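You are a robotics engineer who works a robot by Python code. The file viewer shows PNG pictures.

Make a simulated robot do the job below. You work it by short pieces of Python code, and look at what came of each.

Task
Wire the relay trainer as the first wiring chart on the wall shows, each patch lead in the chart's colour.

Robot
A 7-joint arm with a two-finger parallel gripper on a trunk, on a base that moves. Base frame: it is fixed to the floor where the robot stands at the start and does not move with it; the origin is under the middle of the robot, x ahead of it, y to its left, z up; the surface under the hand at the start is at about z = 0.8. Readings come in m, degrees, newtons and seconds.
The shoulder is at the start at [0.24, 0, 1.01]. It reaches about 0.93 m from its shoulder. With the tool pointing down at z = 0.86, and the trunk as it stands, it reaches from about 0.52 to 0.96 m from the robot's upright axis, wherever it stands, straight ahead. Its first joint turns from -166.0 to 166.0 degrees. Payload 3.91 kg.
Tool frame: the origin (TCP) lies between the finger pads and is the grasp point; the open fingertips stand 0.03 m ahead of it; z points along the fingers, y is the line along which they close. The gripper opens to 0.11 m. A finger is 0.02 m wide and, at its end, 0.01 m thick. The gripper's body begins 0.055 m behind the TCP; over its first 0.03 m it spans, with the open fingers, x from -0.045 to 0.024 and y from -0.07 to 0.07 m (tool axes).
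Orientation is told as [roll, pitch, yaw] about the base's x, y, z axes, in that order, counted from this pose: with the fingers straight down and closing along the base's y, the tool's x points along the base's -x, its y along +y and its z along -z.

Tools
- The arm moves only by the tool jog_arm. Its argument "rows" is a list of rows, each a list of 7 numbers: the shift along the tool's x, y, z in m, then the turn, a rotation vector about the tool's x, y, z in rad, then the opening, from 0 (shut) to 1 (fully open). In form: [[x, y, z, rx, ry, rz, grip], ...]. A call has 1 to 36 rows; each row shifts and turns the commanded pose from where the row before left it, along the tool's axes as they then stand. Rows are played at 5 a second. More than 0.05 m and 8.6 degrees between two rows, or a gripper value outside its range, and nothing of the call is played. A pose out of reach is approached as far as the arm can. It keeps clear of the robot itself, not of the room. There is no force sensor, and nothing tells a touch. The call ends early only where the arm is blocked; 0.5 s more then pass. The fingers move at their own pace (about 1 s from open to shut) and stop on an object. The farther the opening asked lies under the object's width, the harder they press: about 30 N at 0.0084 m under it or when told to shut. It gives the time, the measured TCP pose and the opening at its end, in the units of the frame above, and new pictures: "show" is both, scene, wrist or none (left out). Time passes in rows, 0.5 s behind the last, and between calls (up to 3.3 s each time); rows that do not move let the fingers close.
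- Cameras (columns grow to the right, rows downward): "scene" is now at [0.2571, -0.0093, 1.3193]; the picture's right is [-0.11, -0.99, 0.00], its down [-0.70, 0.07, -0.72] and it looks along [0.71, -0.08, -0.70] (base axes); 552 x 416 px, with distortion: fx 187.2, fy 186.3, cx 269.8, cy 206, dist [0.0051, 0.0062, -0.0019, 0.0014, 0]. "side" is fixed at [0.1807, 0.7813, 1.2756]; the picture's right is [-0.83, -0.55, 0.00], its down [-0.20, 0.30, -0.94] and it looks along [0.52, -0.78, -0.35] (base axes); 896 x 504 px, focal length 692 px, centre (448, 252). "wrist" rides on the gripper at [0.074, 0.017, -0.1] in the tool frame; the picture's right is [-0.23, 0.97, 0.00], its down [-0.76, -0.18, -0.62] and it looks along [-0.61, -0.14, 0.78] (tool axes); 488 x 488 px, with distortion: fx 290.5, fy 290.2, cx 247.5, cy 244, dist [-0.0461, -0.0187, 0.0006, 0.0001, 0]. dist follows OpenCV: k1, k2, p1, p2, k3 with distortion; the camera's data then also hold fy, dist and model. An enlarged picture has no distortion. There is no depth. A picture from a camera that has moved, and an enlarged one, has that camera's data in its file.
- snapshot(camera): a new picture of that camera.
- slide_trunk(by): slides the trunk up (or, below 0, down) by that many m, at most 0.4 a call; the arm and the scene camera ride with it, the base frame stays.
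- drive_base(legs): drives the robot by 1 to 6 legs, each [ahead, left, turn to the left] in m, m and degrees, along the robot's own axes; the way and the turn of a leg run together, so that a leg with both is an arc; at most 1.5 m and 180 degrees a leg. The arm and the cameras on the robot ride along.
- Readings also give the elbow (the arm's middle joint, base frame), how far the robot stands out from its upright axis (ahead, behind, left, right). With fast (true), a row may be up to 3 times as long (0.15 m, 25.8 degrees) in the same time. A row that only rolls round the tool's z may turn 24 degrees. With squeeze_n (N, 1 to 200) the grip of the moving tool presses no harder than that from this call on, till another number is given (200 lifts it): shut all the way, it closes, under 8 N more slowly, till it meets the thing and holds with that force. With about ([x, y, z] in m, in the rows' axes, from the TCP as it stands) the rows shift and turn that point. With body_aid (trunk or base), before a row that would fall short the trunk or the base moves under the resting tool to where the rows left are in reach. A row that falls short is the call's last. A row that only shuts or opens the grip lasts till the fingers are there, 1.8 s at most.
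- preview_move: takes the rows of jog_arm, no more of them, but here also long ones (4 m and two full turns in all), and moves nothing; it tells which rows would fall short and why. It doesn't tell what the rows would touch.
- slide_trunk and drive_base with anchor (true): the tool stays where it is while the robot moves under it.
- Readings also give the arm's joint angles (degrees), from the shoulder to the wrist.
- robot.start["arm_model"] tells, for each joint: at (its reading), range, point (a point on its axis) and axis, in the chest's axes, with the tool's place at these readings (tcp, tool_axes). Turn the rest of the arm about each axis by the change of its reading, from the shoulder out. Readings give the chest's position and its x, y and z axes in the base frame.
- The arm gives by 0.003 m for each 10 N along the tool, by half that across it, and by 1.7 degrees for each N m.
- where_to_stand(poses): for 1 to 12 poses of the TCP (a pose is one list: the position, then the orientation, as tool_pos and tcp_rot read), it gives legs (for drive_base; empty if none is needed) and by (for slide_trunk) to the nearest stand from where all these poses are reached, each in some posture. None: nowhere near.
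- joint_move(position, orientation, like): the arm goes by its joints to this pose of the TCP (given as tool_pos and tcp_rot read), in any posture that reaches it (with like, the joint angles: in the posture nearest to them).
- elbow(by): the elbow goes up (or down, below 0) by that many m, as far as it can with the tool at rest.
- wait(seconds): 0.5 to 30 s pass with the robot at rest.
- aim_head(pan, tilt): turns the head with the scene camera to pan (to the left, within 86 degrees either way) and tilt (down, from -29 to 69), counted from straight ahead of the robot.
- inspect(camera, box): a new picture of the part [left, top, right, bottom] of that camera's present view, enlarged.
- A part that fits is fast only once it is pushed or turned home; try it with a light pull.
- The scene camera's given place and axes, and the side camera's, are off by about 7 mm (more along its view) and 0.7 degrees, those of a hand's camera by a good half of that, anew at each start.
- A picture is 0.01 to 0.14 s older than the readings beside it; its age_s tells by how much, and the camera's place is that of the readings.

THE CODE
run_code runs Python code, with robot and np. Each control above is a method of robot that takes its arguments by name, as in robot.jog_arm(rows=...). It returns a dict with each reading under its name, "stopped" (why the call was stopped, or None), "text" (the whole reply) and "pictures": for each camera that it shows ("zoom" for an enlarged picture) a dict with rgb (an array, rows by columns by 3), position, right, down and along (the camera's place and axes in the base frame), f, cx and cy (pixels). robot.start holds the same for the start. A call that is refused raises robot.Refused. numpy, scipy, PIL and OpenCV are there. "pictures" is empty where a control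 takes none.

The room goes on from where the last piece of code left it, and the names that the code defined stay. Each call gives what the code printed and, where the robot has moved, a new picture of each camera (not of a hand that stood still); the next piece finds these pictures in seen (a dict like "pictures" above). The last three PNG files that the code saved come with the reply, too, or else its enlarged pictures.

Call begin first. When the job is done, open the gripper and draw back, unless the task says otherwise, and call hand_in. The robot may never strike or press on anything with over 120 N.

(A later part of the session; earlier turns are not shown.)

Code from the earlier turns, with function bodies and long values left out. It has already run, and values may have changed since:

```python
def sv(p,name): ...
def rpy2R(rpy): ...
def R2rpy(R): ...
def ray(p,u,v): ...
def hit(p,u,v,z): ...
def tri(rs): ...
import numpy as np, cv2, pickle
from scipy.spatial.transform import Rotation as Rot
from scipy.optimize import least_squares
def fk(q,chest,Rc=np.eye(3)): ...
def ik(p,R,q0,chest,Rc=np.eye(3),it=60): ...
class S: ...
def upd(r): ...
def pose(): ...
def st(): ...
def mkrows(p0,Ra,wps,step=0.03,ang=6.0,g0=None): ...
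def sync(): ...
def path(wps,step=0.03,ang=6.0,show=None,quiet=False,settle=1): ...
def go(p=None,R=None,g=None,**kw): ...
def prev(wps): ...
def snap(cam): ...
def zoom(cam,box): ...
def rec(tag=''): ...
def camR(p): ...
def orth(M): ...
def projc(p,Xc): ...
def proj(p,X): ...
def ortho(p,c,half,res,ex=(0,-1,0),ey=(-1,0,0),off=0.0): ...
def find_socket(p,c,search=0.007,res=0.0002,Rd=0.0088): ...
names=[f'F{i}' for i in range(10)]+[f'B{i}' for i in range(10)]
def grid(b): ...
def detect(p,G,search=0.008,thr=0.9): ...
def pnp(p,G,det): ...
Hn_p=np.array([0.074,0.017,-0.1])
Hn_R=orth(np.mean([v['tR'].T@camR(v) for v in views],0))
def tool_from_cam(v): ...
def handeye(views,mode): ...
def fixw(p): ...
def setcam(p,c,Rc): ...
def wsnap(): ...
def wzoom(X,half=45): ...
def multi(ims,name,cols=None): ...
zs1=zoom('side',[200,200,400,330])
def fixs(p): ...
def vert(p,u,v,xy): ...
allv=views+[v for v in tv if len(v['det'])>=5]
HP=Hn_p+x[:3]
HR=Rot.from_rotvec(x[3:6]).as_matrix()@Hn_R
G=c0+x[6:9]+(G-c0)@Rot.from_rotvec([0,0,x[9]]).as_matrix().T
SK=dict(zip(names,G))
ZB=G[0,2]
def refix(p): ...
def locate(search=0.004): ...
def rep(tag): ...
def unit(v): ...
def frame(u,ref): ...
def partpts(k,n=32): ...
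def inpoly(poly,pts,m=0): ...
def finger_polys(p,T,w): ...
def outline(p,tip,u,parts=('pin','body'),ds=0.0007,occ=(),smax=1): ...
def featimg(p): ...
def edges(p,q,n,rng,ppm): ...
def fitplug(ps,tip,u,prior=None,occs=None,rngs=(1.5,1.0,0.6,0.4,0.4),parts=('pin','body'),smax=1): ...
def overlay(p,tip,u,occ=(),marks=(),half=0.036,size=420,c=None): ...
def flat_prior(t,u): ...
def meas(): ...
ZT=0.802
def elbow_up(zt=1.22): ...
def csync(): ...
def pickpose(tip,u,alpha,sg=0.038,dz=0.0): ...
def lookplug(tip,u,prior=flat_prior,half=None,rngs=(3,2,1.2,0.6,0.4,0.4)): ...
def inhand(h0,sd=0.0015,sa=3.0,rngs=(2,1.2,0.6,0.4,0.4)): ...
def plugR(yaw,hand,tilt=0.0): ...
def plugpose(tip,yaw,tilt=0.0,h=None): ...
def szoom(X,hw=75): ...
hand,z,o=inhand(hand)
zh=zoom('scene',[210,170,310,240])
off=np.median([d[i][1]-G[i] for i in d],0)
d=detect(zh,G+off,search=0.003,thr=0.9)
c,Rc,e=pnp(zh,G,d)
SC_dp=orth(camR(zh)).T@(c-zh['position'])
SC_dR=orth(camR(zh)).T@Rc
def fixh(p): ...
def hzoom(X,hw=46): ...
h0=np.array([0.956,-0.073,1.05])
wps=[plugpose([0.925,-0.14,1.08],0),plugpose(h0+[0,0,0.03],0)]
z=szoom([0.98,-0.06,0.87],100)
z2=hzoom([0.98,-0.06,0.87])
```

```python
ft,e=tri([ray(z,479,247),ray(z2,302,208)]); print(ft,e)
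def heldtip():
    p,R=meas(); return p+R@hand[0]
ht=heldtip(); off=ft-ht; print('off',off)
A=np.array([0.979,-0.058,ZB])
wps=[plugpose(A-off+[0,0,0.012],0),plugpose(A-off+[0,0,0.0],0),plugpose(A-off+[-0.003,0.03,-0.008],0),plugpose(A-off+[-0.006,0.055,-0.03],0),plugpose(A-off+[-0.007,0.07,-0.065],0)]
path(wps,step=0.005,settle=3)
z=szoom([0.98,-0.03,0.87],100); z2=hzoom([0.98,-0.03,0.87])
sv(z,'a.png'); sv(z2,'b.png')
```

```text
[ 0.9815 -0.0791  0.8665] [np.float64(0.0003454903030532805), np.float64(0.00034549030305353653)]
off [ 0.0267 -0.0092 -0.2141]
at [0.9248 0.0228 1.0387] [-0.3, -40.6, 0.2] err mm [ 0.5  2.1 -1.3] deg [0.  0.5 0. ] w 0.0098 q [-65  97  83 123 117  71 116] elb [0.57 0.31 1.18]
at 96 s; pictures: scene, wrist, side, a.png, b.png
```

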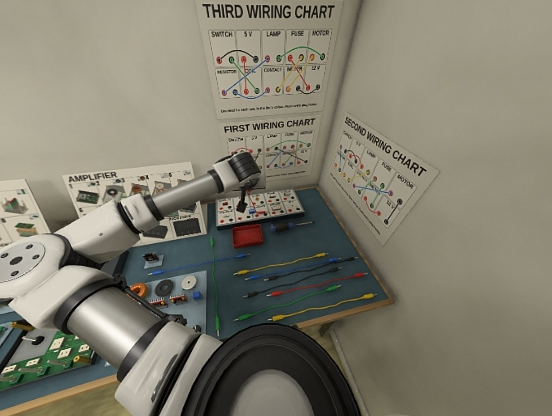

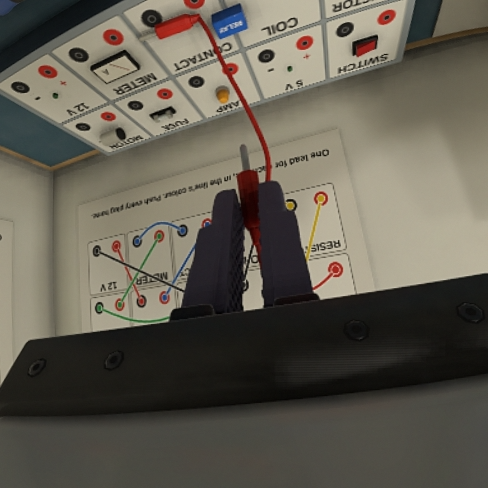

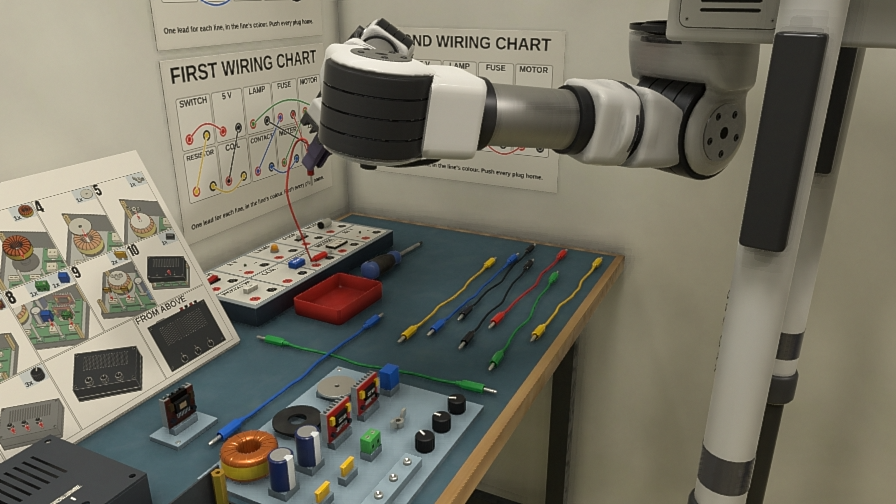

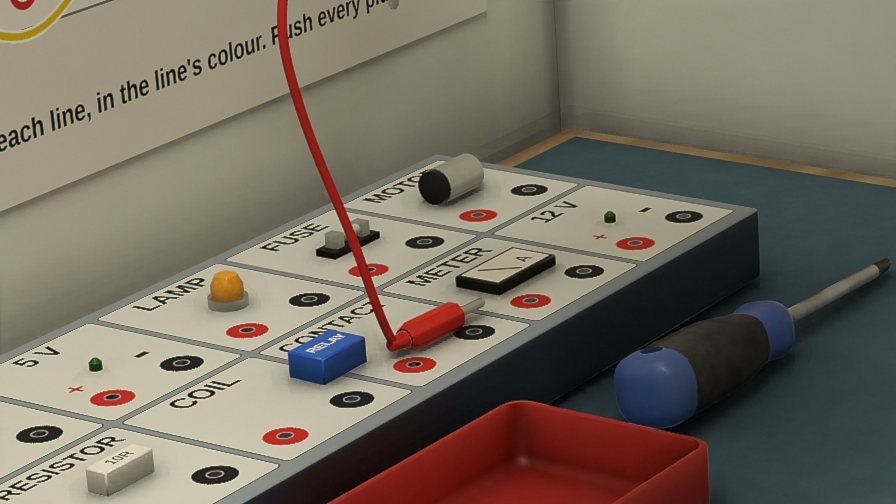

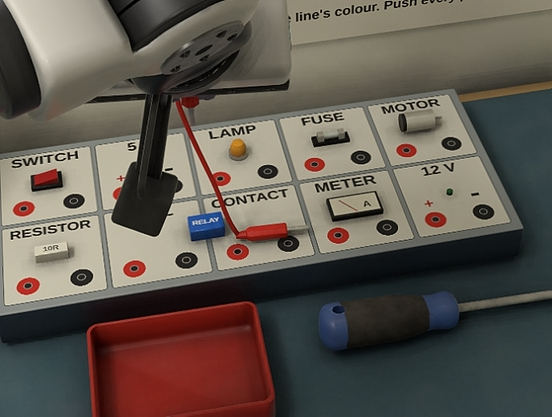

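```python
O=G[:10].mean(0); EA=unit(G[10:].mean(0)-O); EB=np.cross([0,0,1.],EA); TH=np.degrees(np.arctan2(EA[1],EA[0]))
def ab(X): X=np.asarray(X,float); return np.stack([(X-O)@EA,(X-O)@EB,X[...,2]],-1)
def W(a,b,z): return np.array([*(O+a*EA+b*EB)[:2],z])
def box(xs,ys,zs): return [[x,y,z,0] for x in xs for y in ys for z in zs]
GP=np.array(box((-0.024,0.024),(-0.07,-0.035,0,0.035,0.07),(-0.055,-0.105))+box((-0.045,),(-0.02,0.02),(-0.055,-0.1))+[[0.085,0.02,-0.112,0.024],[0,0,-0.135,0.042],[0,0,-0.205,0.062]])
def clearance(p,R):
    X=ab(GP[:,:3]@R.T+p); r=GP[:,3]
    back=(0.19-X[:,0]-r).min(); right=(X[:,1]+0.355-r).min()
    n=np.array([-0.844,0.536]); dpl=(X[:,0]+0.034)*n[0]+(X[:,2]-0.802)*n[1]
    d3=np.stack([0.23-X[:,1],dpl,X[:,2]-1.065],1); poster=(np.linalg.norm(np.maximum(d3,0),axis=1)-r).min()
    db=np.stack([np.maximum(-0.026-X[:,0],X[:,0]-0.15),np.abs(X[:,1])-0.2,X[:,2]-ZB],1); board=(np.linalg.norm(np.maximum(db,0),axis=1)-r).min()
    return dict(back=back,right=right,poster=poster,board=board,table=(X[:,2]-r).min()-ZT)
def check(wps):
    p,R=S.p,S.R; best={}
    for w in wps:
        pt=p if w[0] is None else np.array(w[0],float); Rt=R if w[1] is None else w[1]; rv=Rot.from_matrix(R.T@Rt).as_rotvec()
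        for s in np.linspace(0.1,1,10):
            for k,v in clearance(p+(pt-p)*s,R@Rot.from_rotvec(rv*s).as_matrix()).items(): best[k]=min(best.get(k,9),v)
        p,R=pt,Rt
    return best
def safe(wps,lim=0.012,**kw):
    c=check(wps); 
    t=prev(wps)
    if min(c.values())<lim or 'every row' not in t:
        print({k:round(v,3) for k,v in c.items()},t); raise RuntimeError('not safe')
    if not kw.get('quiet'): print('clear',{k:round(float(v),3) for k,v in c.items()})
    return path(wps,**kw)
print(TH,ab(SK['B0']))
elbow_up(1.26)
print(check([plugpose(SK['B0']+[0,0,-0.017],30)]))
safe([plugpose([0.975,0.09,0.94],15),plugpose(SK['B0']+[0,0,0.03],30)],step=0.01,ang=3,settle=3)
z=szoom(SK['B0']+[0,0,0.04],100); sv(z,'a.png')
```

```text
7.0216025754416815 [0.08   0.171  0.8355]
elbow [0.565 0.298 1.247]
{'back': np.float64(0.11847072457791522), 'right': np.float64(0.3434920075749079), 'poster': np.float64(0.028014078750598637), 'board': np.float64(0.058184720747151496), 'table': np.float64(0.07645964041734099)}
clear {'back': 0.118, 'right': 0.338, 'poster': 0.052, 'board': 0.1, 'table': 0.123}
at [1.0153 0.1526 0.9188] [-0.3, -40.6, 29.9] err mm [ 0.5  2.7 -2.1] deg [-0.2  0.4 -0.3] w 0.0098 q [-57  98 105 100 127  65  94] elb [0.61 0.28 1.17]
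at 102 s; pictures: scene, wrist, side, a.png
```

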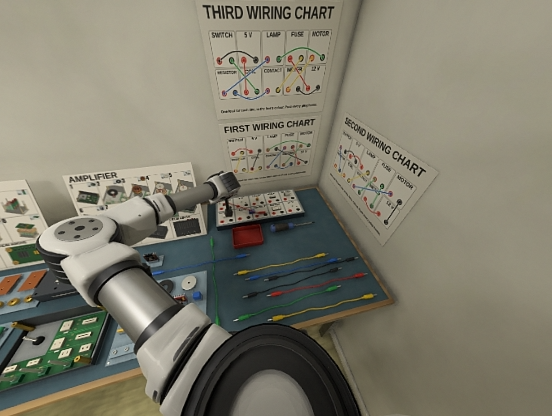

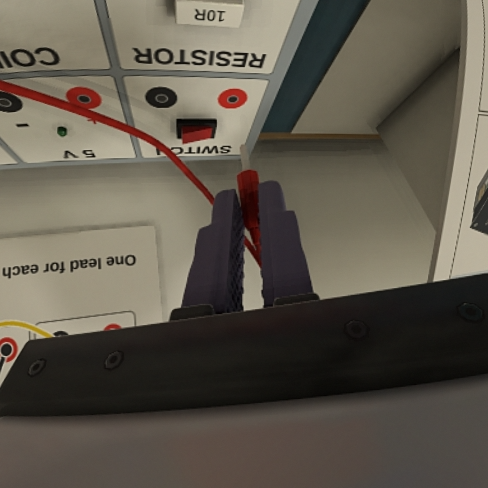

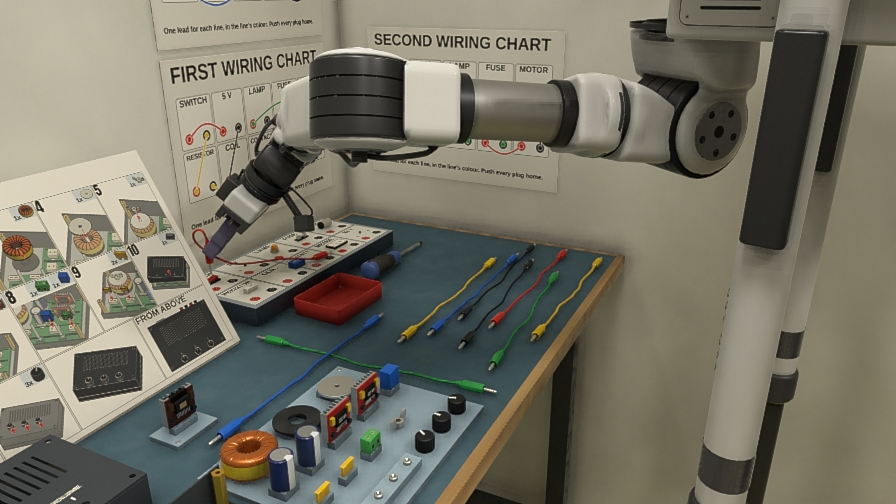

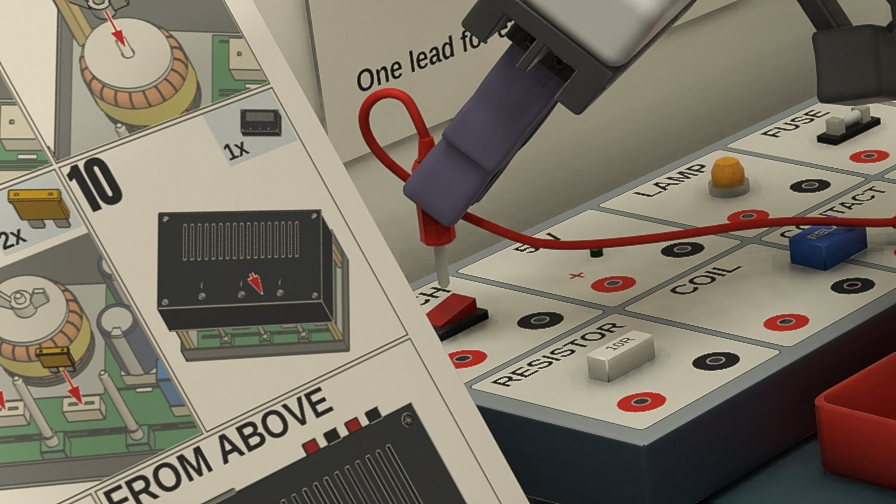

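```python
filled={}
def refine(w,det,sig=0.1):
    t,R=w['T']; Rc0=R@HR; c0=t+R@HP
    def f(x):
        Rr=Rot.from_rotvec(x[3:]).as_matrix(); Rt=Rr@R; c=t+x[:3]+Rt@HP; Rc=Rt@HR
        e=[(projc(q,(G[i]-c)@Rc)-uv)/(sig*q['f']/290) for q,i,uv in det]
        return np.concatenate(e+[x[:3]/0.0006,x[3:]/np.radians(0.1)])
    nd=2*len(det)
    def loss(z):
        r=np.array([z,np.ones_like(z),np.zeros_like(z)]); a=z[:nd]/4
        r[0,:nd]=4*np.log1p(a);r[1,:nd]=1/(1+a);r[2,:nd]=-0.25/(1+a)**2; return r
    s0=least_squares(f,np.zeros(6),x_scale=1e-3,loss='soft_l1'); s=least_squares(f,s0.x,x_scale=1e-3,loss=loss)
    return (t+s.x[:3],Rot.from_rotvec(s.x[3:]).as_matrix()@R),s.x,np.abs(s.fun[:nd]).max() if nd else 0
def setT(p,T): p['T']=T; return setcam(p,T[0]+T[1]@HP,T[1]@HR)
def boardloc(verbose=True):
    w=wsnap(); d=detect(w,G,search=0.004,thr=0.93)
    det=[(w,i,v[0]) for i,v in d.items() if names[i] not in filled and np.linalg.norm(G[i]-w['position'])<0.3]
    T,x,e=refine(w,det)
    if verbose: print('  sockets',[names[i] for _,i,_ in det],'corr mm',np.round(x[:3]*1e3,1),'maxres',round(float(e),1))
    return setT(w,T),len(det)
def ring(c,r,n=16): th=np.arange(n)*2*np.pi/n; return c+np.c_[r*np.cos(th),r*np.sin(th),0*th]
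def hovermeas(sk,side=True,rngs=(1.5,1,0.6,0.45,0.45),sd=0.001,sa=2.0,smax=1):
    global hand
    w,n=boardloc(); T=w['T']; t,R=T
    tip=t+R@hand[0]; u=R@hand[1]
    uv=proj(w,tip-u*0.015); half=66
    z=setT(zoom('wrist',[uv[0]-half,uv[1]-half,uv[0]+half,uv[1]+half]),T)
    ps=[z]; zs=szoom(tip-u*0.02)
    if side: ps.append(zs)
    occ=[finger_polys(q,T,0.0105) for q in (z,zs)]
    ht,hu=hand; nn=unit([hu[2],0,-hu[0]]); c0=ht-hu*0.038
    def prior(tt,uu):
        a=R.T@(tt-t); b=R.T@uu
        return np.array([((a-b*0.038)-c0)@nn/sd,b@nn/np.radians(sa)])
    tt,uu,inl=fitplug(ps,tip,u,prior,occ[:len(ps)],rngs=rngs)
    new=(R.T@(tt-t),R.T@uu)
    d=tt-SK[sk]
    print('  tip-socket mm',np.round(d*1e3,2),'tilt deg',np.round(np.degrees(uu[:2]),1),'inl',inl,'hand tip',np.round(new[0]*1e3,1),'alpha',round(np.degrees(np.arctan2(new[1][0],new[1][2])),1))
    hand=new; mk=[ring(SK[sk],0.008),SK[sk][None]]
    S.T=T; S.ov=[overlay(q,tt,uu,o,mk,half=0.03,size=400,c=tt-uu*0.012) for q,o in zip((z,zs),occ)]; S.zz=(z,zs)
    return tt,uu
def align(sk,h,tt,uu,rot=True,step=0.008):
    t,R=S.T; Rr=Rot.from_rotvec(np.cross(uu,[0,0,-1.]) if rot else np.zeros(3)).as_matrix()
    Rn=Rr@R; pn=SK[sk]+[0,0,h]-Rn@hand[0]
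    S.p,S.R=t.copy(),R.copy()
    go(pn,Rn,step=step,settle=2,quiet=True)
tt,uu=hovermeas('B0',rngs=(2.5,2,1,0.6,0.45,0.45),sd=0.002,sa=3); ov=list(S.ov)
align('B0',0.008,tt,uu)
tt,uu=hovermeas('B0'); ov+=S.ov
multi(ov,'a.png')
```

```text
sockets ['B0', 'B1'] corr mm [0.4 0.1 0.1] maxres 0.3
  tip-socket mm [ 1.05  2.62 28.06] tilt deg [-0.5  0.5] inl [(78, 88), (65, 87)] hand tip [20.4  1.  56.3] alpha 40.8
  sockets ['B0'] corr mm [0.1 0.3 0.3] maxres 0.0
  tip-socket mm [-0.84 -0.53  7.87] tilt deg [0.2 0.6] inl [(84, 88), (74, 88)] hand tip [20.2  1.  56.5] alpha 40.7
at 103 s; pictures: scene, wrist, side, a.png
```

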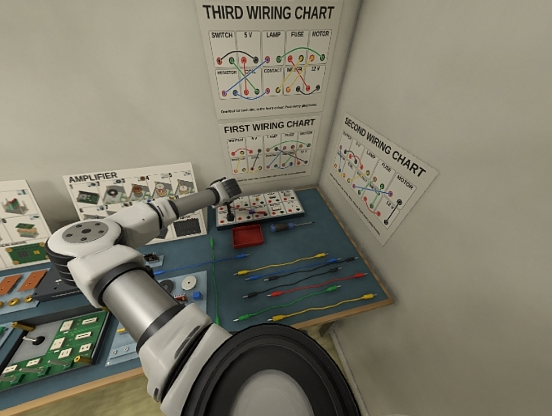

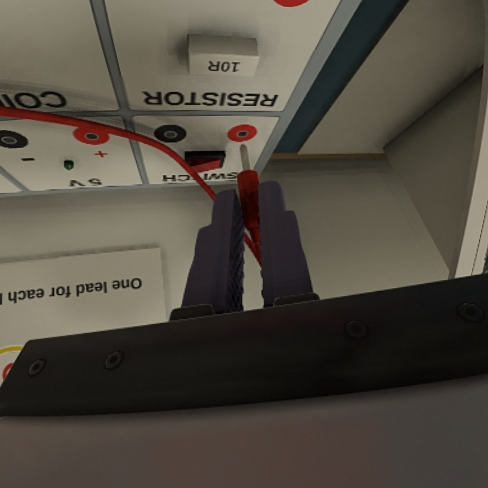

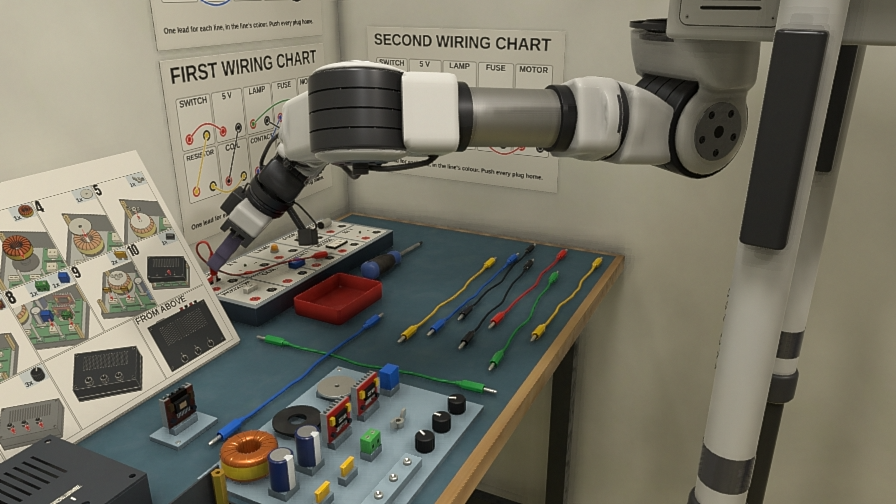

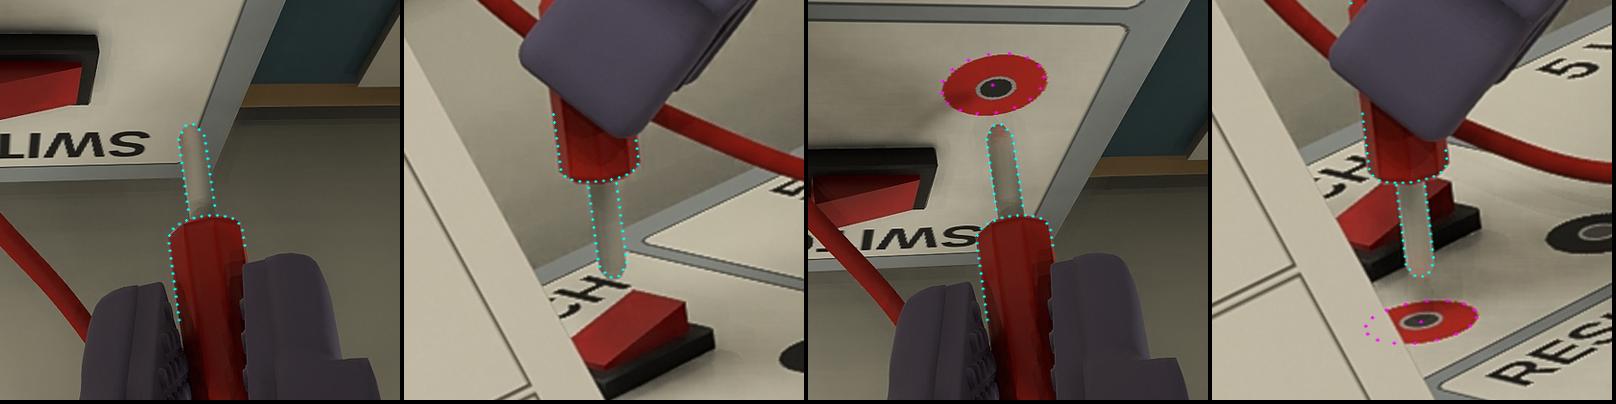

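```python
w,n=boardloc(); z=S.zz[0]; z=setT(z,w['T'])
uv=proj(w,SK['B0']); z6=setT(zoom('wrist',[uv[0]-41,uv[1]-41,uv[0]+41,uv[1]+41]),w['T'])
z2=setT(zoom('wrist',[100,20,340,260]),w['T'])
for dd in (0,-0.5,-1,0.5):
    out=[]
    for q in (w,z2,z,z6):
        q=dict(q); q['cx']+=dd; q['cy']+=dd
        X,uv,s=find_socket(q,SK['B0'],0.003,Rd=0.008); out.append(np.round((X-SK['B0'])[:2]*1e3,2))
    print(dd,out)
sv(z6,'a.png')
```

```text
sockets ['B0'] corr mm [0.1 0.3 0.3] maxres 0.0
0 [array([-0.03,  0.01]), array([0.32, 0.42]), array([0.39, 0.48]), array([0.47, 0.58])]
-0.5 [array([0.4 , 0.44]), array([0.54, 0.64]), array([0.5, 0.6]), array([0.54, 0.64])]
-1 [array([0.83, 0.88]), array([0.76, 0.87]), array([0.62, 0.72]), array([0.61, 0.72])]
0.5 [array([-0.45, -0.42]), array([0.09, 0.2 ]), array([0.27, 0.37]), array([0.4, 0.5])]
at 103 s; pictures: a.png
```

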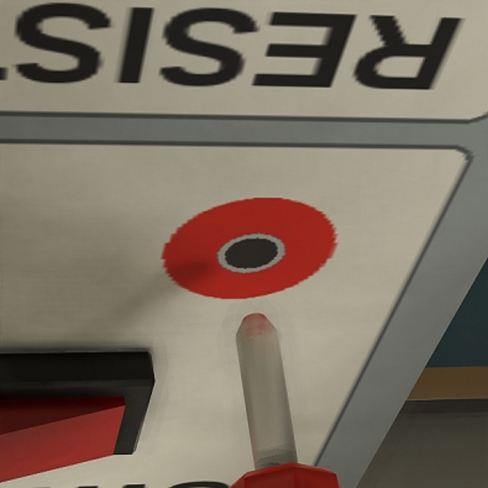

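```python
_snap,_zoom=snap,zoom
def half_(p):
    if not p.get('hp'): p['cx']-=0.5; p['cy']-=0.5; p['hp']=True
    return p
def snap(cam): return half_(_snap(cam))
def zoom(cam,box): return half_(_zoom(cam,box))
for v in allv: half_(v)
half_(zs1); half_(zh)
Gold=G.copy()
x,res,sd=handeye(allv,'avg'); print(x*1e3,res.std(0))
HP=Hn_p+x[:3]; HR=Rot.from_rotvec(x[3:6]).as_matrix()@Hn_R
c0=G.mean(0); G=c0+x[6:9]+(G-c0)@Rot.from_rotvec([0,0,x[9]]).as_matrix().T
SK=dict(zip(names,G)); ZB=G[0,2]; O=G[:10].mean(0)
d=detect(zs1,G+[0.0035,-0.0075,0],search=0.008,thr=0.9); print(len(d))
cS,RS,e=pnp(zs1,G,d); print(cS-zs1['position'],e)
SIDE=fixs(snap('side'))
d=detect(zh,G,search=0.016,thr=0.8); off=np.median([d[i][1]-G[i] for i in d],0); d=detect(zh,G+off,search=0.003,thr=0.9)
c,Rc,e=pnp(zh,G,d); SC_dp=orth(camR(zh)).T@(c-zh['position']); SC_dR=orth(camR(zh)).T@Rc
def boardloc(verbose=True):
    w=wsnap(); z2=fixw(zoom('wrist',[122,0,372,250])); det=[]; got=set()
    for q in (z2,w):
        for i,v in detect(q,G,search=0.004,thr=0.92).items():
            if i not in got and names[i] not in filled and np.linalg.norm(G[i]-w['position'])<0.3: det.append((q,i,v[0])); got.add(i)
    T,x,e=refine(w,det)
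    if verbose: print('  sockets',[names[i] for _,i,_ in det],'corr mm',np.round(x[:3]*1e3,1),'maxres',round(float(e),1))
    return setT(w,T),len(det)
tt,uu=hovermeas('B0'); ov=list(S.ov)
align('B0',0.0025,tt,uu,step=0.004)
tt,uu=hovermeas('B0'); ov+=S.ov
multi(ov,'a.png')
```

```text
[-0.8572 -0.3963  3.258   5.5539  1.3185  3.0261 -0.0463  0.0327 -0.1372  0.1173] [0.5038 0.254  0.346  0.0459 0.0554 0.0172]
19
[ 0.0018 -0.0005 -0.0021] 0.03400751470310532
  sockets ['B0'] corr mm [-0.   0.2  0.1] maxres 0.0
  tip-socket mm [-0.54 -0.72  7.45] tilt deg [-0.1  0.4] inl [(84, 87), (71, 89)] hand tip [20.3  0.8 56.9] alpha 41.0
  sockets ['B0'] corr mm [-0.3  0.2 -0.3] maxres 0.1
  tip-socket mm [-0.06  0.72  3.02] tilt deg [ 0.6 -0.1] inl [(79, 87), (74, 87)] hand tip [20.3  0.8 56.8] alpha 40.8
at 104 s; pictures: scene, wrist, side, a.png
```

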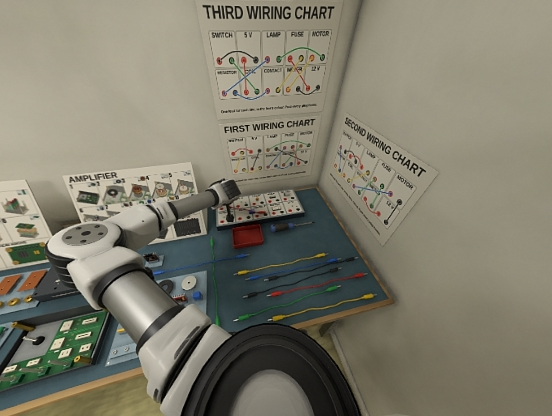

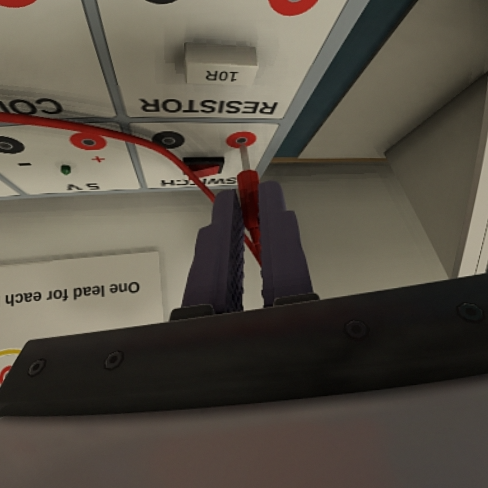

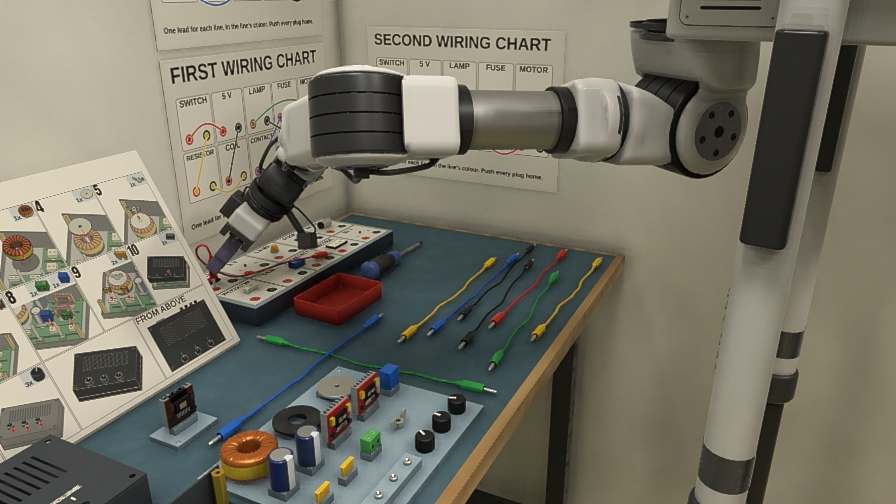

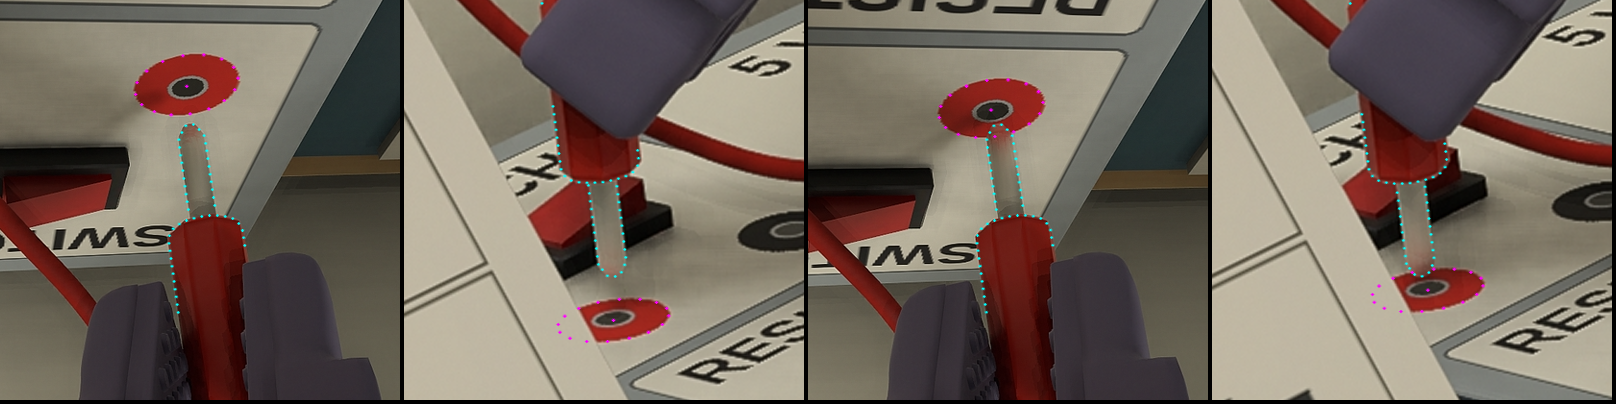

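```python
def look2(sk):
    w=wsnap(); t,R=w['T']; tip=t+R@hand[0]; u=R@hand[1]
    uv=proj(w,SK[sk]+[0,0,0.012]); half=60
    z=fixw(zoom('wrist',[uv[0]-half,uv[1]-half,uv[0]+half,uv[1]+half])); zs=szoom(SK[sk]+[0,0,0.015])
    print('  by readings tip-socket mm',np.round((tip-SK[sk])*1e3,1),'cmd',np.round((S.p+S.R@hand[0]-SK[sk])*1e3,1),'w',S.last['grip_width'])
    return [crop(q,SK[sk]+[0,0,0.012]) for q in (z,zs)]
def crop(p,c,half=0.028,size=380):
    ppm=p['f']/((c-p['position'])@p['along']); k=size/(2*half*ppm); cu=proj(p,c)
    return cv2.warpAffine(p['rgb'],np.array([[k,0,size/2-k*cu[0]],[0,k,size/2-k*cu[1]]]),(size,size),flags=cv2.INTER_CUBIC)
align('B0',-0.004,tt,uu,rot=False,step=0.002)
multi(look2('B0'),'a.png')
```

```text
by readings tip-socket mm [-0.2  0.3 -3.5] cmd [ 0.  0. -4.] w 0.0098
at 105 s; pictures: scene, wrist, side, a.png
```

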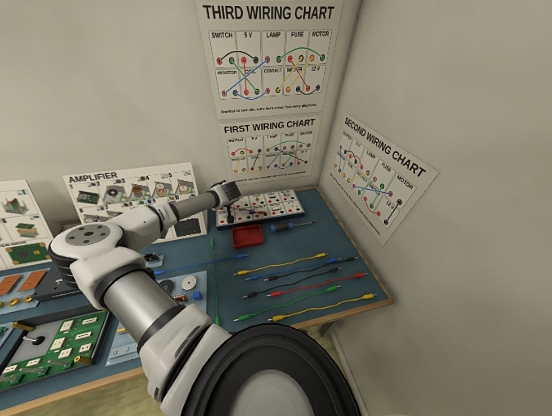

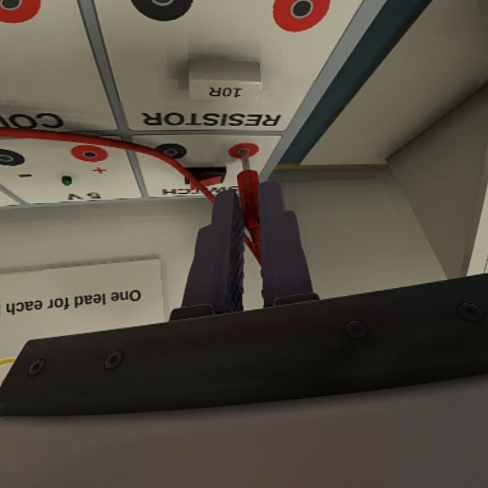

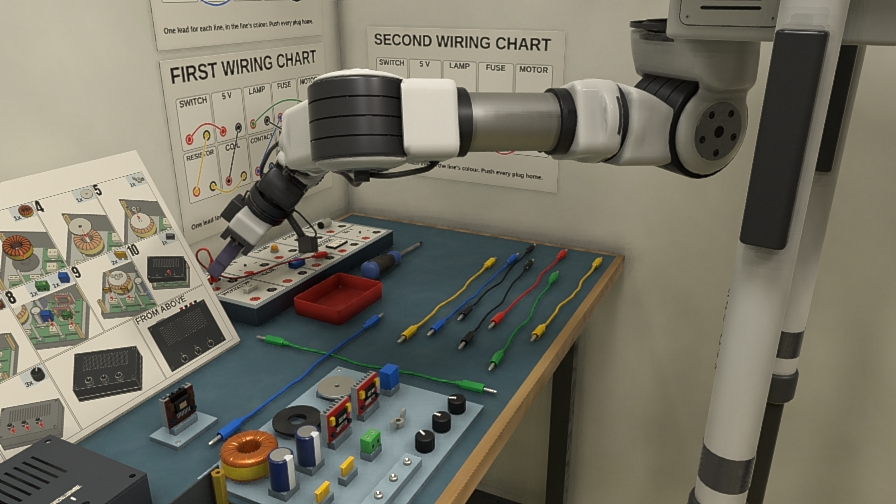

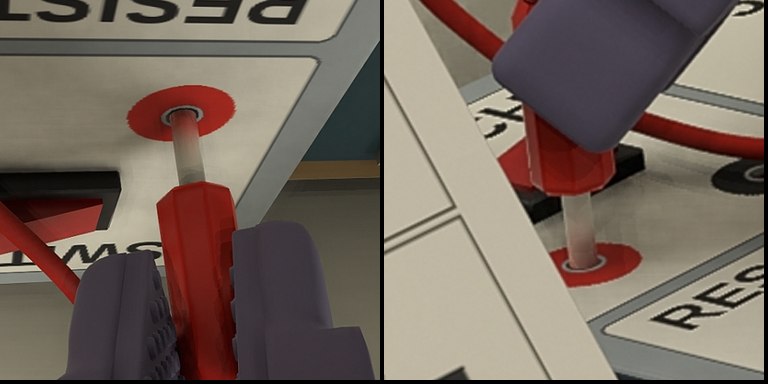

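```python
ov=[]
for dz in (0.006,0.004,0.003,0.003):
    go(S.p+[0,0,-dz],step=0.002,settle=2,quiet=True); ov+=look2('B0'); print(np.round(S.err[1],2))
multi(ov,'a.png',4)
```

```text
by readings tip-socket mm [ 0.1 -0.3 -7.3] cmd [  0.   0. -10.] w 0.0098
[-0.09  0.07  0.01]
  by readings tip-socket mm [  0.5   0.  -11.5] cmd [  0.   0. -14.] w 0.0098
[ 0.02 -0.1  -0.09]
  by readings tip-socket mm [  0.8   0.7 -11.3] cmd [  0.   0. -17.] w 0.0098
[ 0.07 -0.19  0.21]
  by readings tip-socket mm [  0.9   0.2 -12.5] cmd [  0.   0. -20.] w 0.0098
[ 0.07 -0.19  0.21]
at 109 s; pictures: scene, wrist, side, a.png
```

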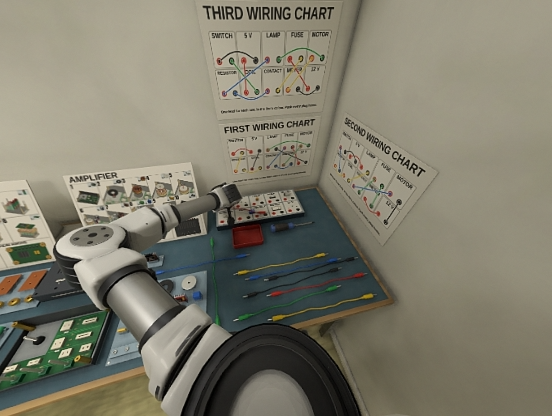

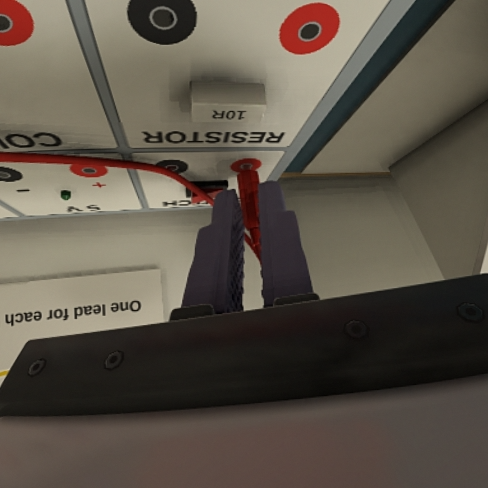

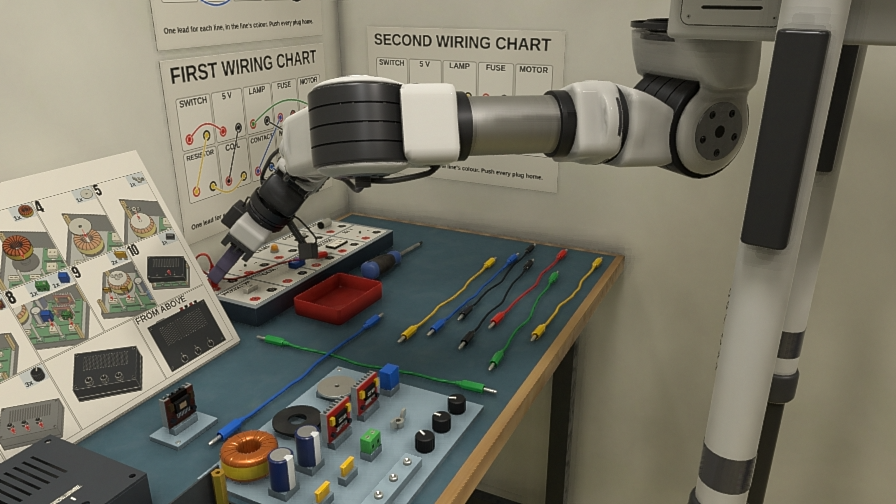

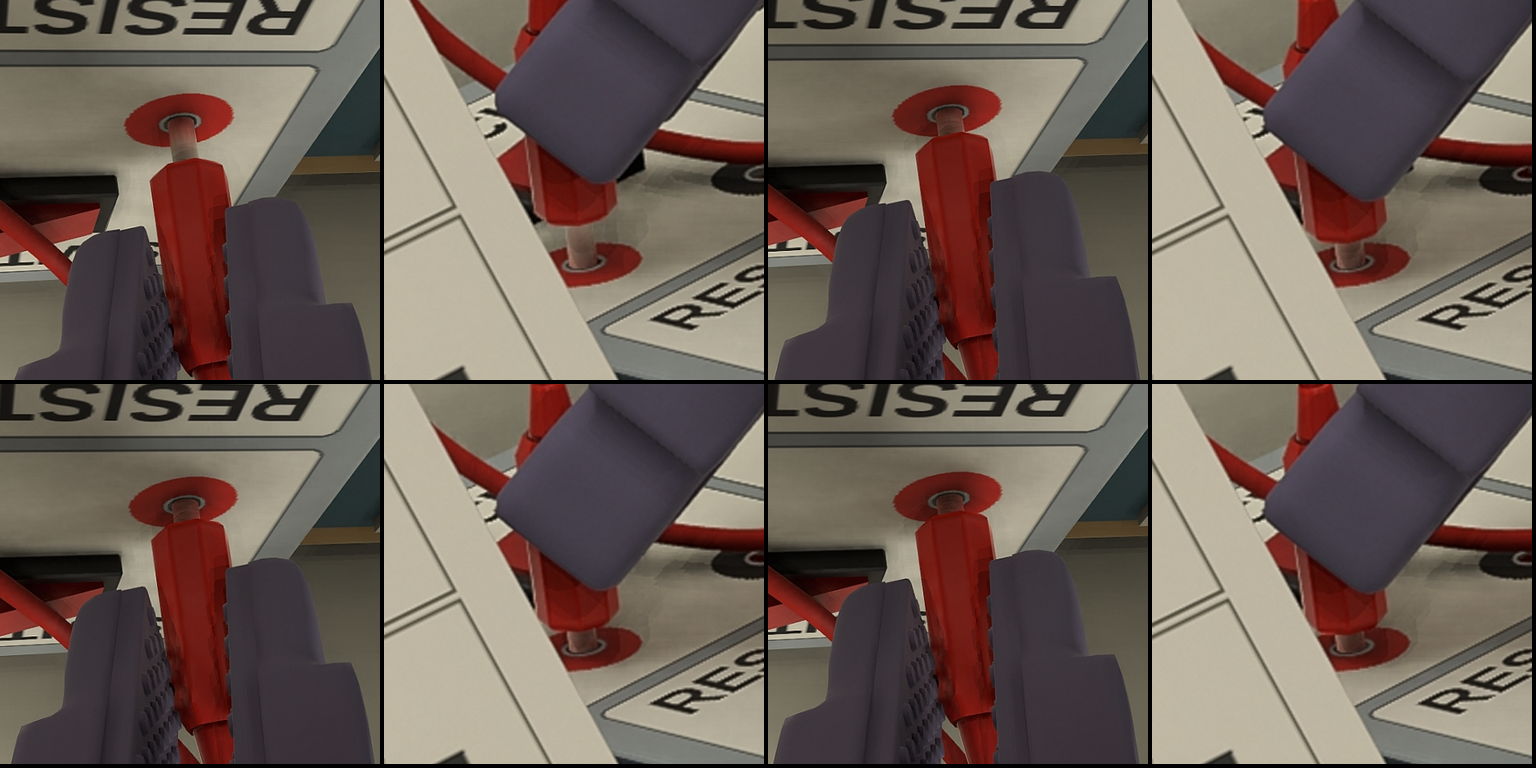

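```python
def bodyfit(sk,tip=None,u=None,side=True,sa=3.0):
    w,n=boardloc(False); T=w['T']; t,R=T
    tip=t+R@hand[0] if tip is None else tip; u=R@hand[1] if u is None else u
    uv=proj(w,tip-u*0.025); half=66
    z=setT(zoom('wrist',[uv[0]-half,uv[1]-half,uv[0]+half,uv[1]+half]),T); zs=szoom(tip-u*0.025)
    occ=[finger_polys(q,T,max(S.last['grip_width'],0.0105)) for q in (z,zs)]
    def prior(tt,uu):
        s=(tt[2]-ZB)/uu[2]; c=tt-uu*s
        return np.r_[(c-SK[sk])[:2]/0.0004,uu[:2]/np.radians(sa)]
    ps=[z,zs] if side else [z]
    tt,uu,inl=fitplug(ps,tip,u,prior,occ,rngs=(1.5,1,0.6,0.45),parts=('body',))
    print('  depth mm',round((ZB-tt[2])*1e3,2),'tilt',np.round(np.degrees(uu[:2]),1),inl,'tool says',np.round((t+R@hand[0]-SK[sk])*1e3,1),'cmd',np.round((S.p+S.R@hand[0]-SK[sk])*1e3,1))
    S.ov=[overlay(q,tt,uu,o,half=0.028,size=380,c=SK[sk]+[0,0,0.016]) for q,o in zip((z,zs),occ)]
    return tt,uu
st()
bodyfit('B0'); ov=list(S.ov)
fw=np.array([np.cos(np.radians(30)),np.sin(np.radians(30)),0]); lf=np.cross([0,0,1],fw)
for dd in (fw*0.002,-fw*0.004,fw*0.002+lf*0.0015,-lf*0.003,lf*0.0015):
    go(S.p+dd,step=0.001,settle=1,quiet=True); bodyfit('B0')
ov+=S.ov; multi(ov,'a.png'); st()
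```

```text
t 108.7 pos [1.0134, 0.1493, 0.8783] rot [-1.6, -41.4, 30.9] w 0.0098 q [-56.9, 94.1, 108.7, 99.2, 133.2, 62.5, 90.0] elbow [0.6136, 0.2843, 1.1475] chest [0.2899, 0.0001, 1.1341] stop None
  depth mm 12.68 tilt [ 0.7 -0.6] [(41, 47), (27, 44)] tool says [  0.9   0.2 -12.5] cmd [  0.   0. -20.]
  depth mm 13.29 tilt [-2.1 -1.8] [(38, 46), (29, 43)] tool says [  2.5   0.  -13.4] cmd [  1.7   1.  -20. ]
  depth mm 13.12 tilt [ 0.7 -0.5] [(41, 45), (29, 43)] tool says [  1.    0.4 -12.9] cmd [ -1.7  -1.  -20. ]
  depth mm 13.19 tilt [ 0.6 -0.9] [(43, 46), (21, 43)] tool says [  0.5   0.2 -12.9] cmd [ -0.8   1.3 -20. ]
  depth mm 13.53 tilt [-0.4 -0.8] [(43, 46), (30, 46)] tool says [  0.6  -0.9 -12.9] cmd [  0.8  -1.3 -20. ]
  depth mm 13.55 tilt [-0.6 -0.8] [(44, 46), (35, 46)] tool says [  0.6  -0.9 -13. ] cmd [  0.   0. -20.]
t 113.0 pos [1.0135, 0.1501, 0.8779] rot [-1.7, -41.6, 30.9] w 0.0098 q [-56.8, 94.1, 108.8, 99.2, 133.4, 62.5, 89.8] elbow [0.6188, 0.2861, 1.1499] chest [0.2899, 0.0001, 1.1341] stop None
at 113 s; pictures: scene, wrist, side, a.png
```

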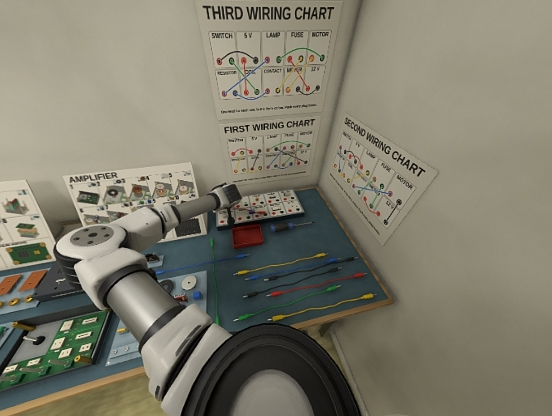

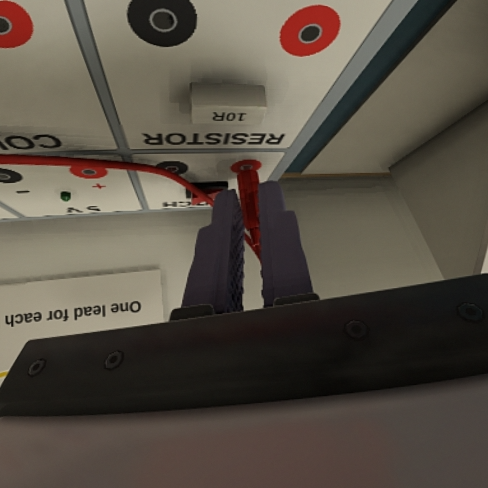

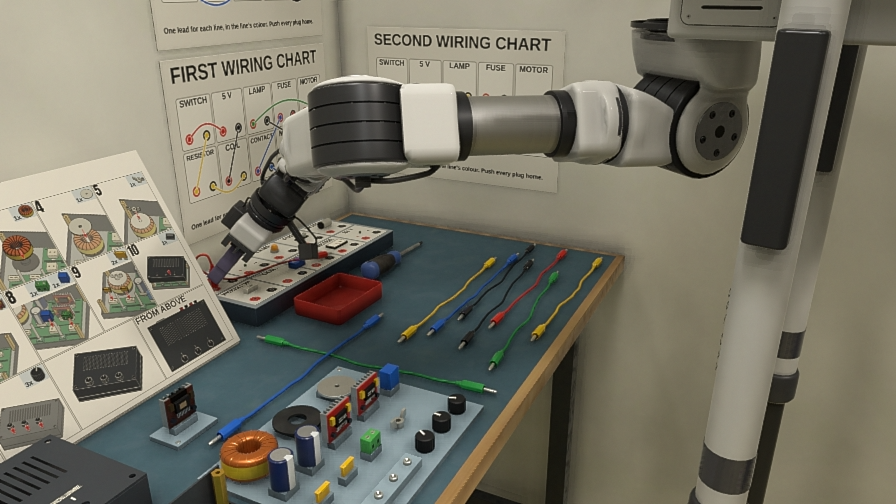

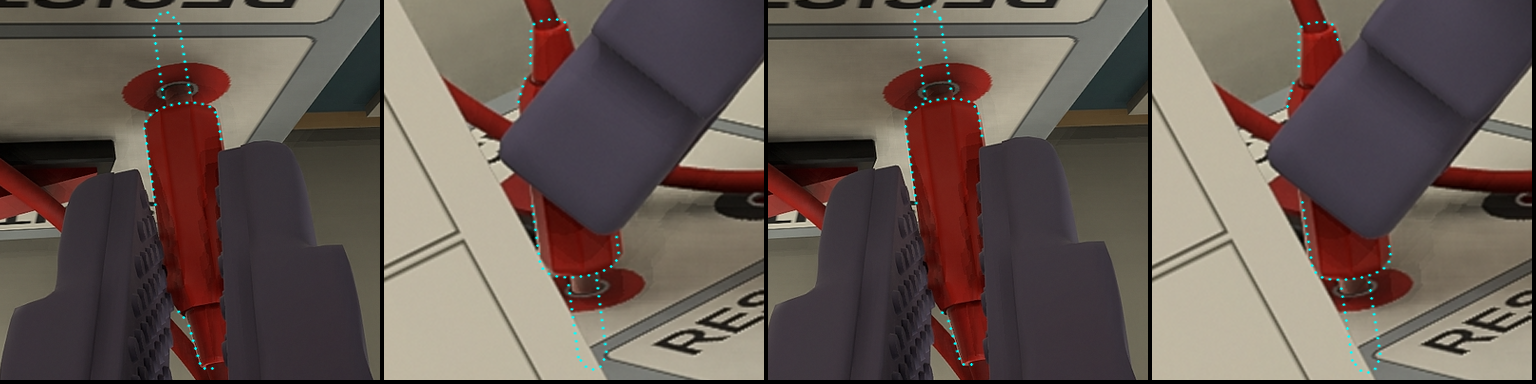

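```python
ov=[]
for k in range(3):
    go(S.p+[0,0,-0.002]+fw*0.0003,step=0.002,settle=2,quiet=True); bodyfit('B0'); ov+=[crop(q,SK['B0']+[0,0,0.008],half=0.02) for q in (wzoom(SK['B0']),szoom(SK['B0']))]
multi(ov,'a.png',4); st()
```

```text
depth mm 16.99 tilt [-0.7 -1.6] [(41, 46), (23, 42)] tool says [  1.1   0.5 -17.2] cmd [  0.3   0.2 -22. ]
  depth mm 17.06 tilt [-0.5 -1.5] [(42, 45), (19, 43)] tool says [  1.2   0.4 -17.2] cmd [  0.5   0.3 -24. ]
  depth mm 17.05 tilt [-0.6 -1.4] [(42, 45), (17, 43)] tool says [  1.3   0.6 -17.2] cmd [  0.8   0.5 -26. ]
t 115.7 pos [1.015, 0.1506, 0.8741] rot [-1.6, -41.7, 31.1] w 0.0098 q [-56.6, 93.7, 109.2, 98.9, 134.0, 62.3, 89.5] elbow [0.6168, 0.2855, 1.1444] chest [0.2898, 0.0014, 1.1333] stop None
at 116 s; pictures: scene, wrist, side, a.png
```

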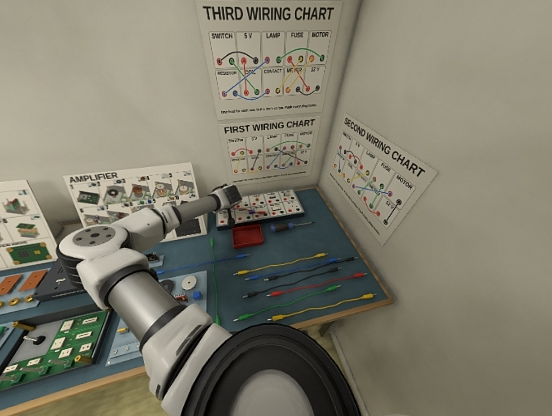

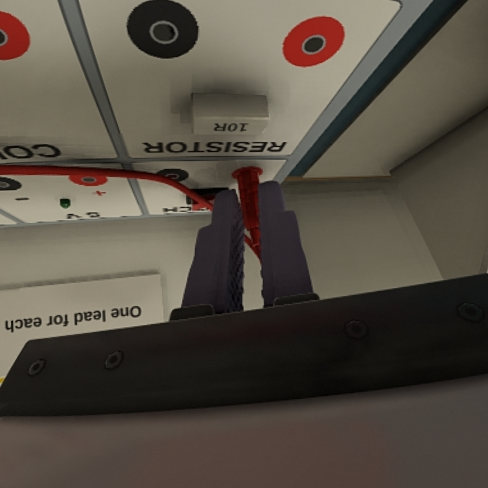

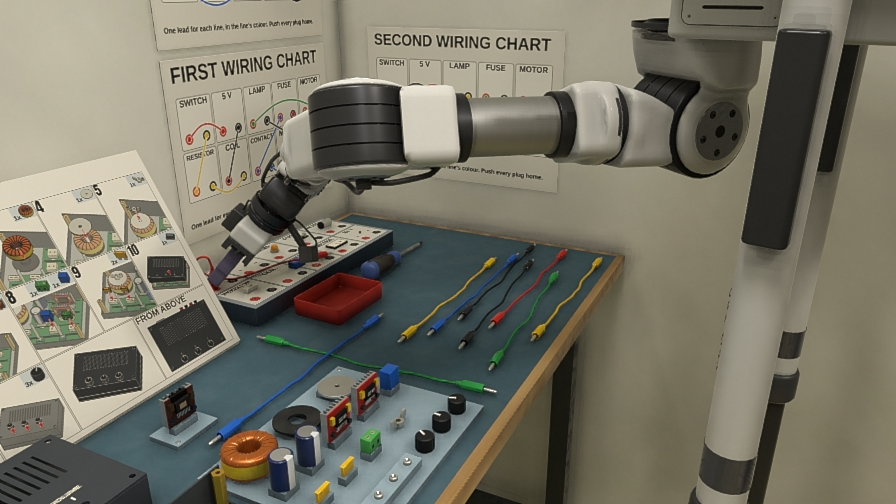

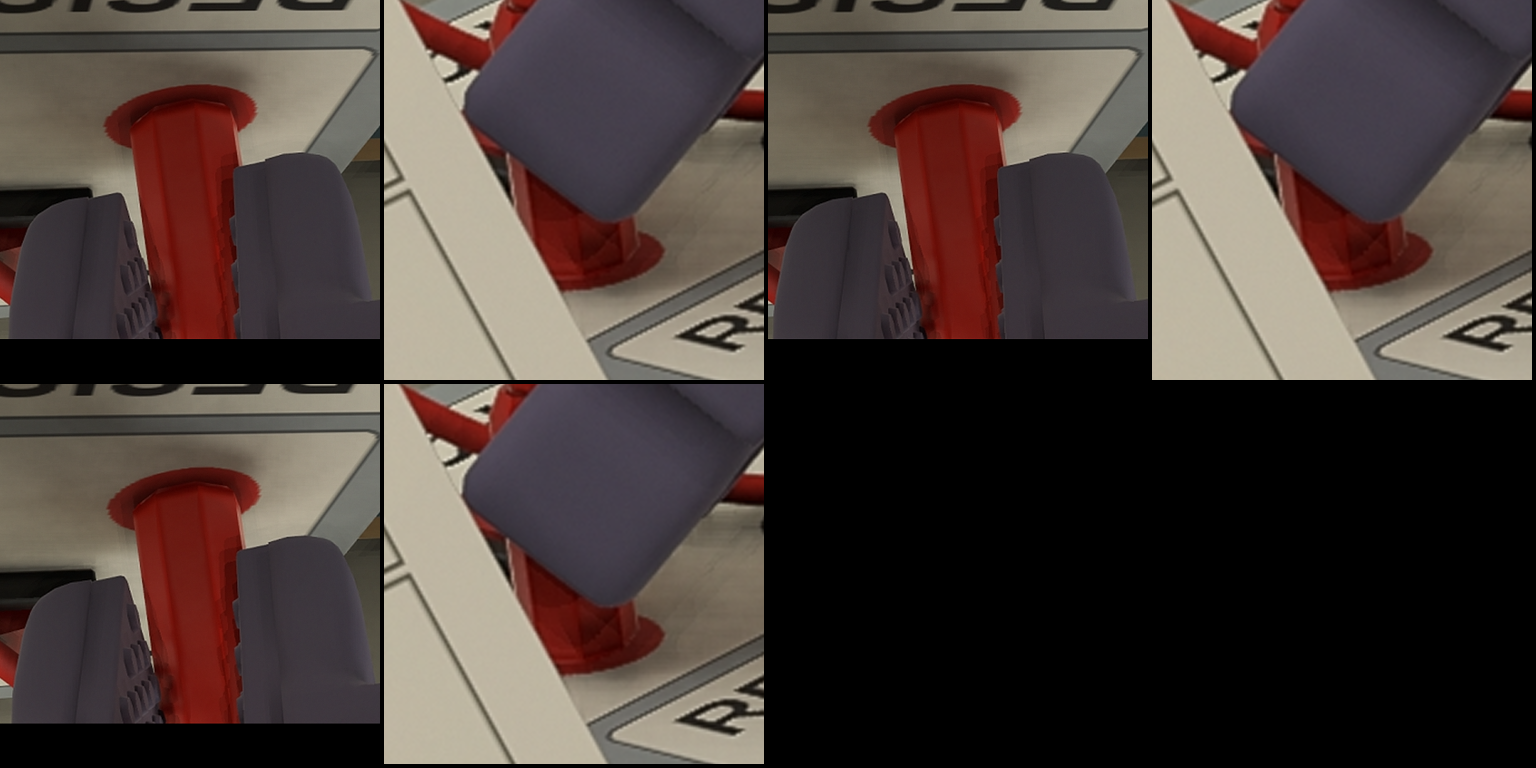

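```python
go(S.p+[0,0,0.0105],step=0.003,settle=2,quiet=True); bodyfit('B0')
go(S.p+[0,0,-0.0025],step=0.003,settle=1,quiet=True)
go(g=0.19,settle=1)
path([(S.p-S.R[:,2]*0.03,None),(S.p-S.R[:,2]*0.06+[0,-0.01,0.03],None)],step=0.01,settle=2)
filled['B0']='red'
tt,uu=bodyfit('B0',SK['B0']+[0,0,-0.017],np.array([0,0,-1.]))
multi(S.ov,'a.png')
z=fixs(zoom('side',[190,200,400,330])); sv(z,'b.png')
```

```text
depth mm 16.96 tilt [-2.1 -1.8] [(43, 45), (25, 43)] tool says [  1.1   0.4 -17. ] cmd [  0.8   0.5 -15.5]
at [1.017  0.15   0.8731] [-1.6, -41.1, 30.9] err mm [ 3.  -0.7 -0.4] deg [-0.1  0.1  0.2] w 0.0207 q [-56  94 109  98 133  62  90] elb [0.62 0.28 1.15]
at [0.9784 0.1225 0.9492] [-1.7, -41.1, 30.9] err mm [-0.8  0.5  0.6] deg [-0.2  0.   0.1] w 0.0207 q [-60 101 102 109 127  70  89] elb [0.6  0.29 1.2 ]
  depth mm 17.29 tilt [-0.6 -0.8] [(89, 105), (67, 102)] tool says [-34.2 -27.5  58. ] cmd [-34.  -28.3  57.1]
at 121 s; pictures: scene, wrist, side, a.png, b.png
```

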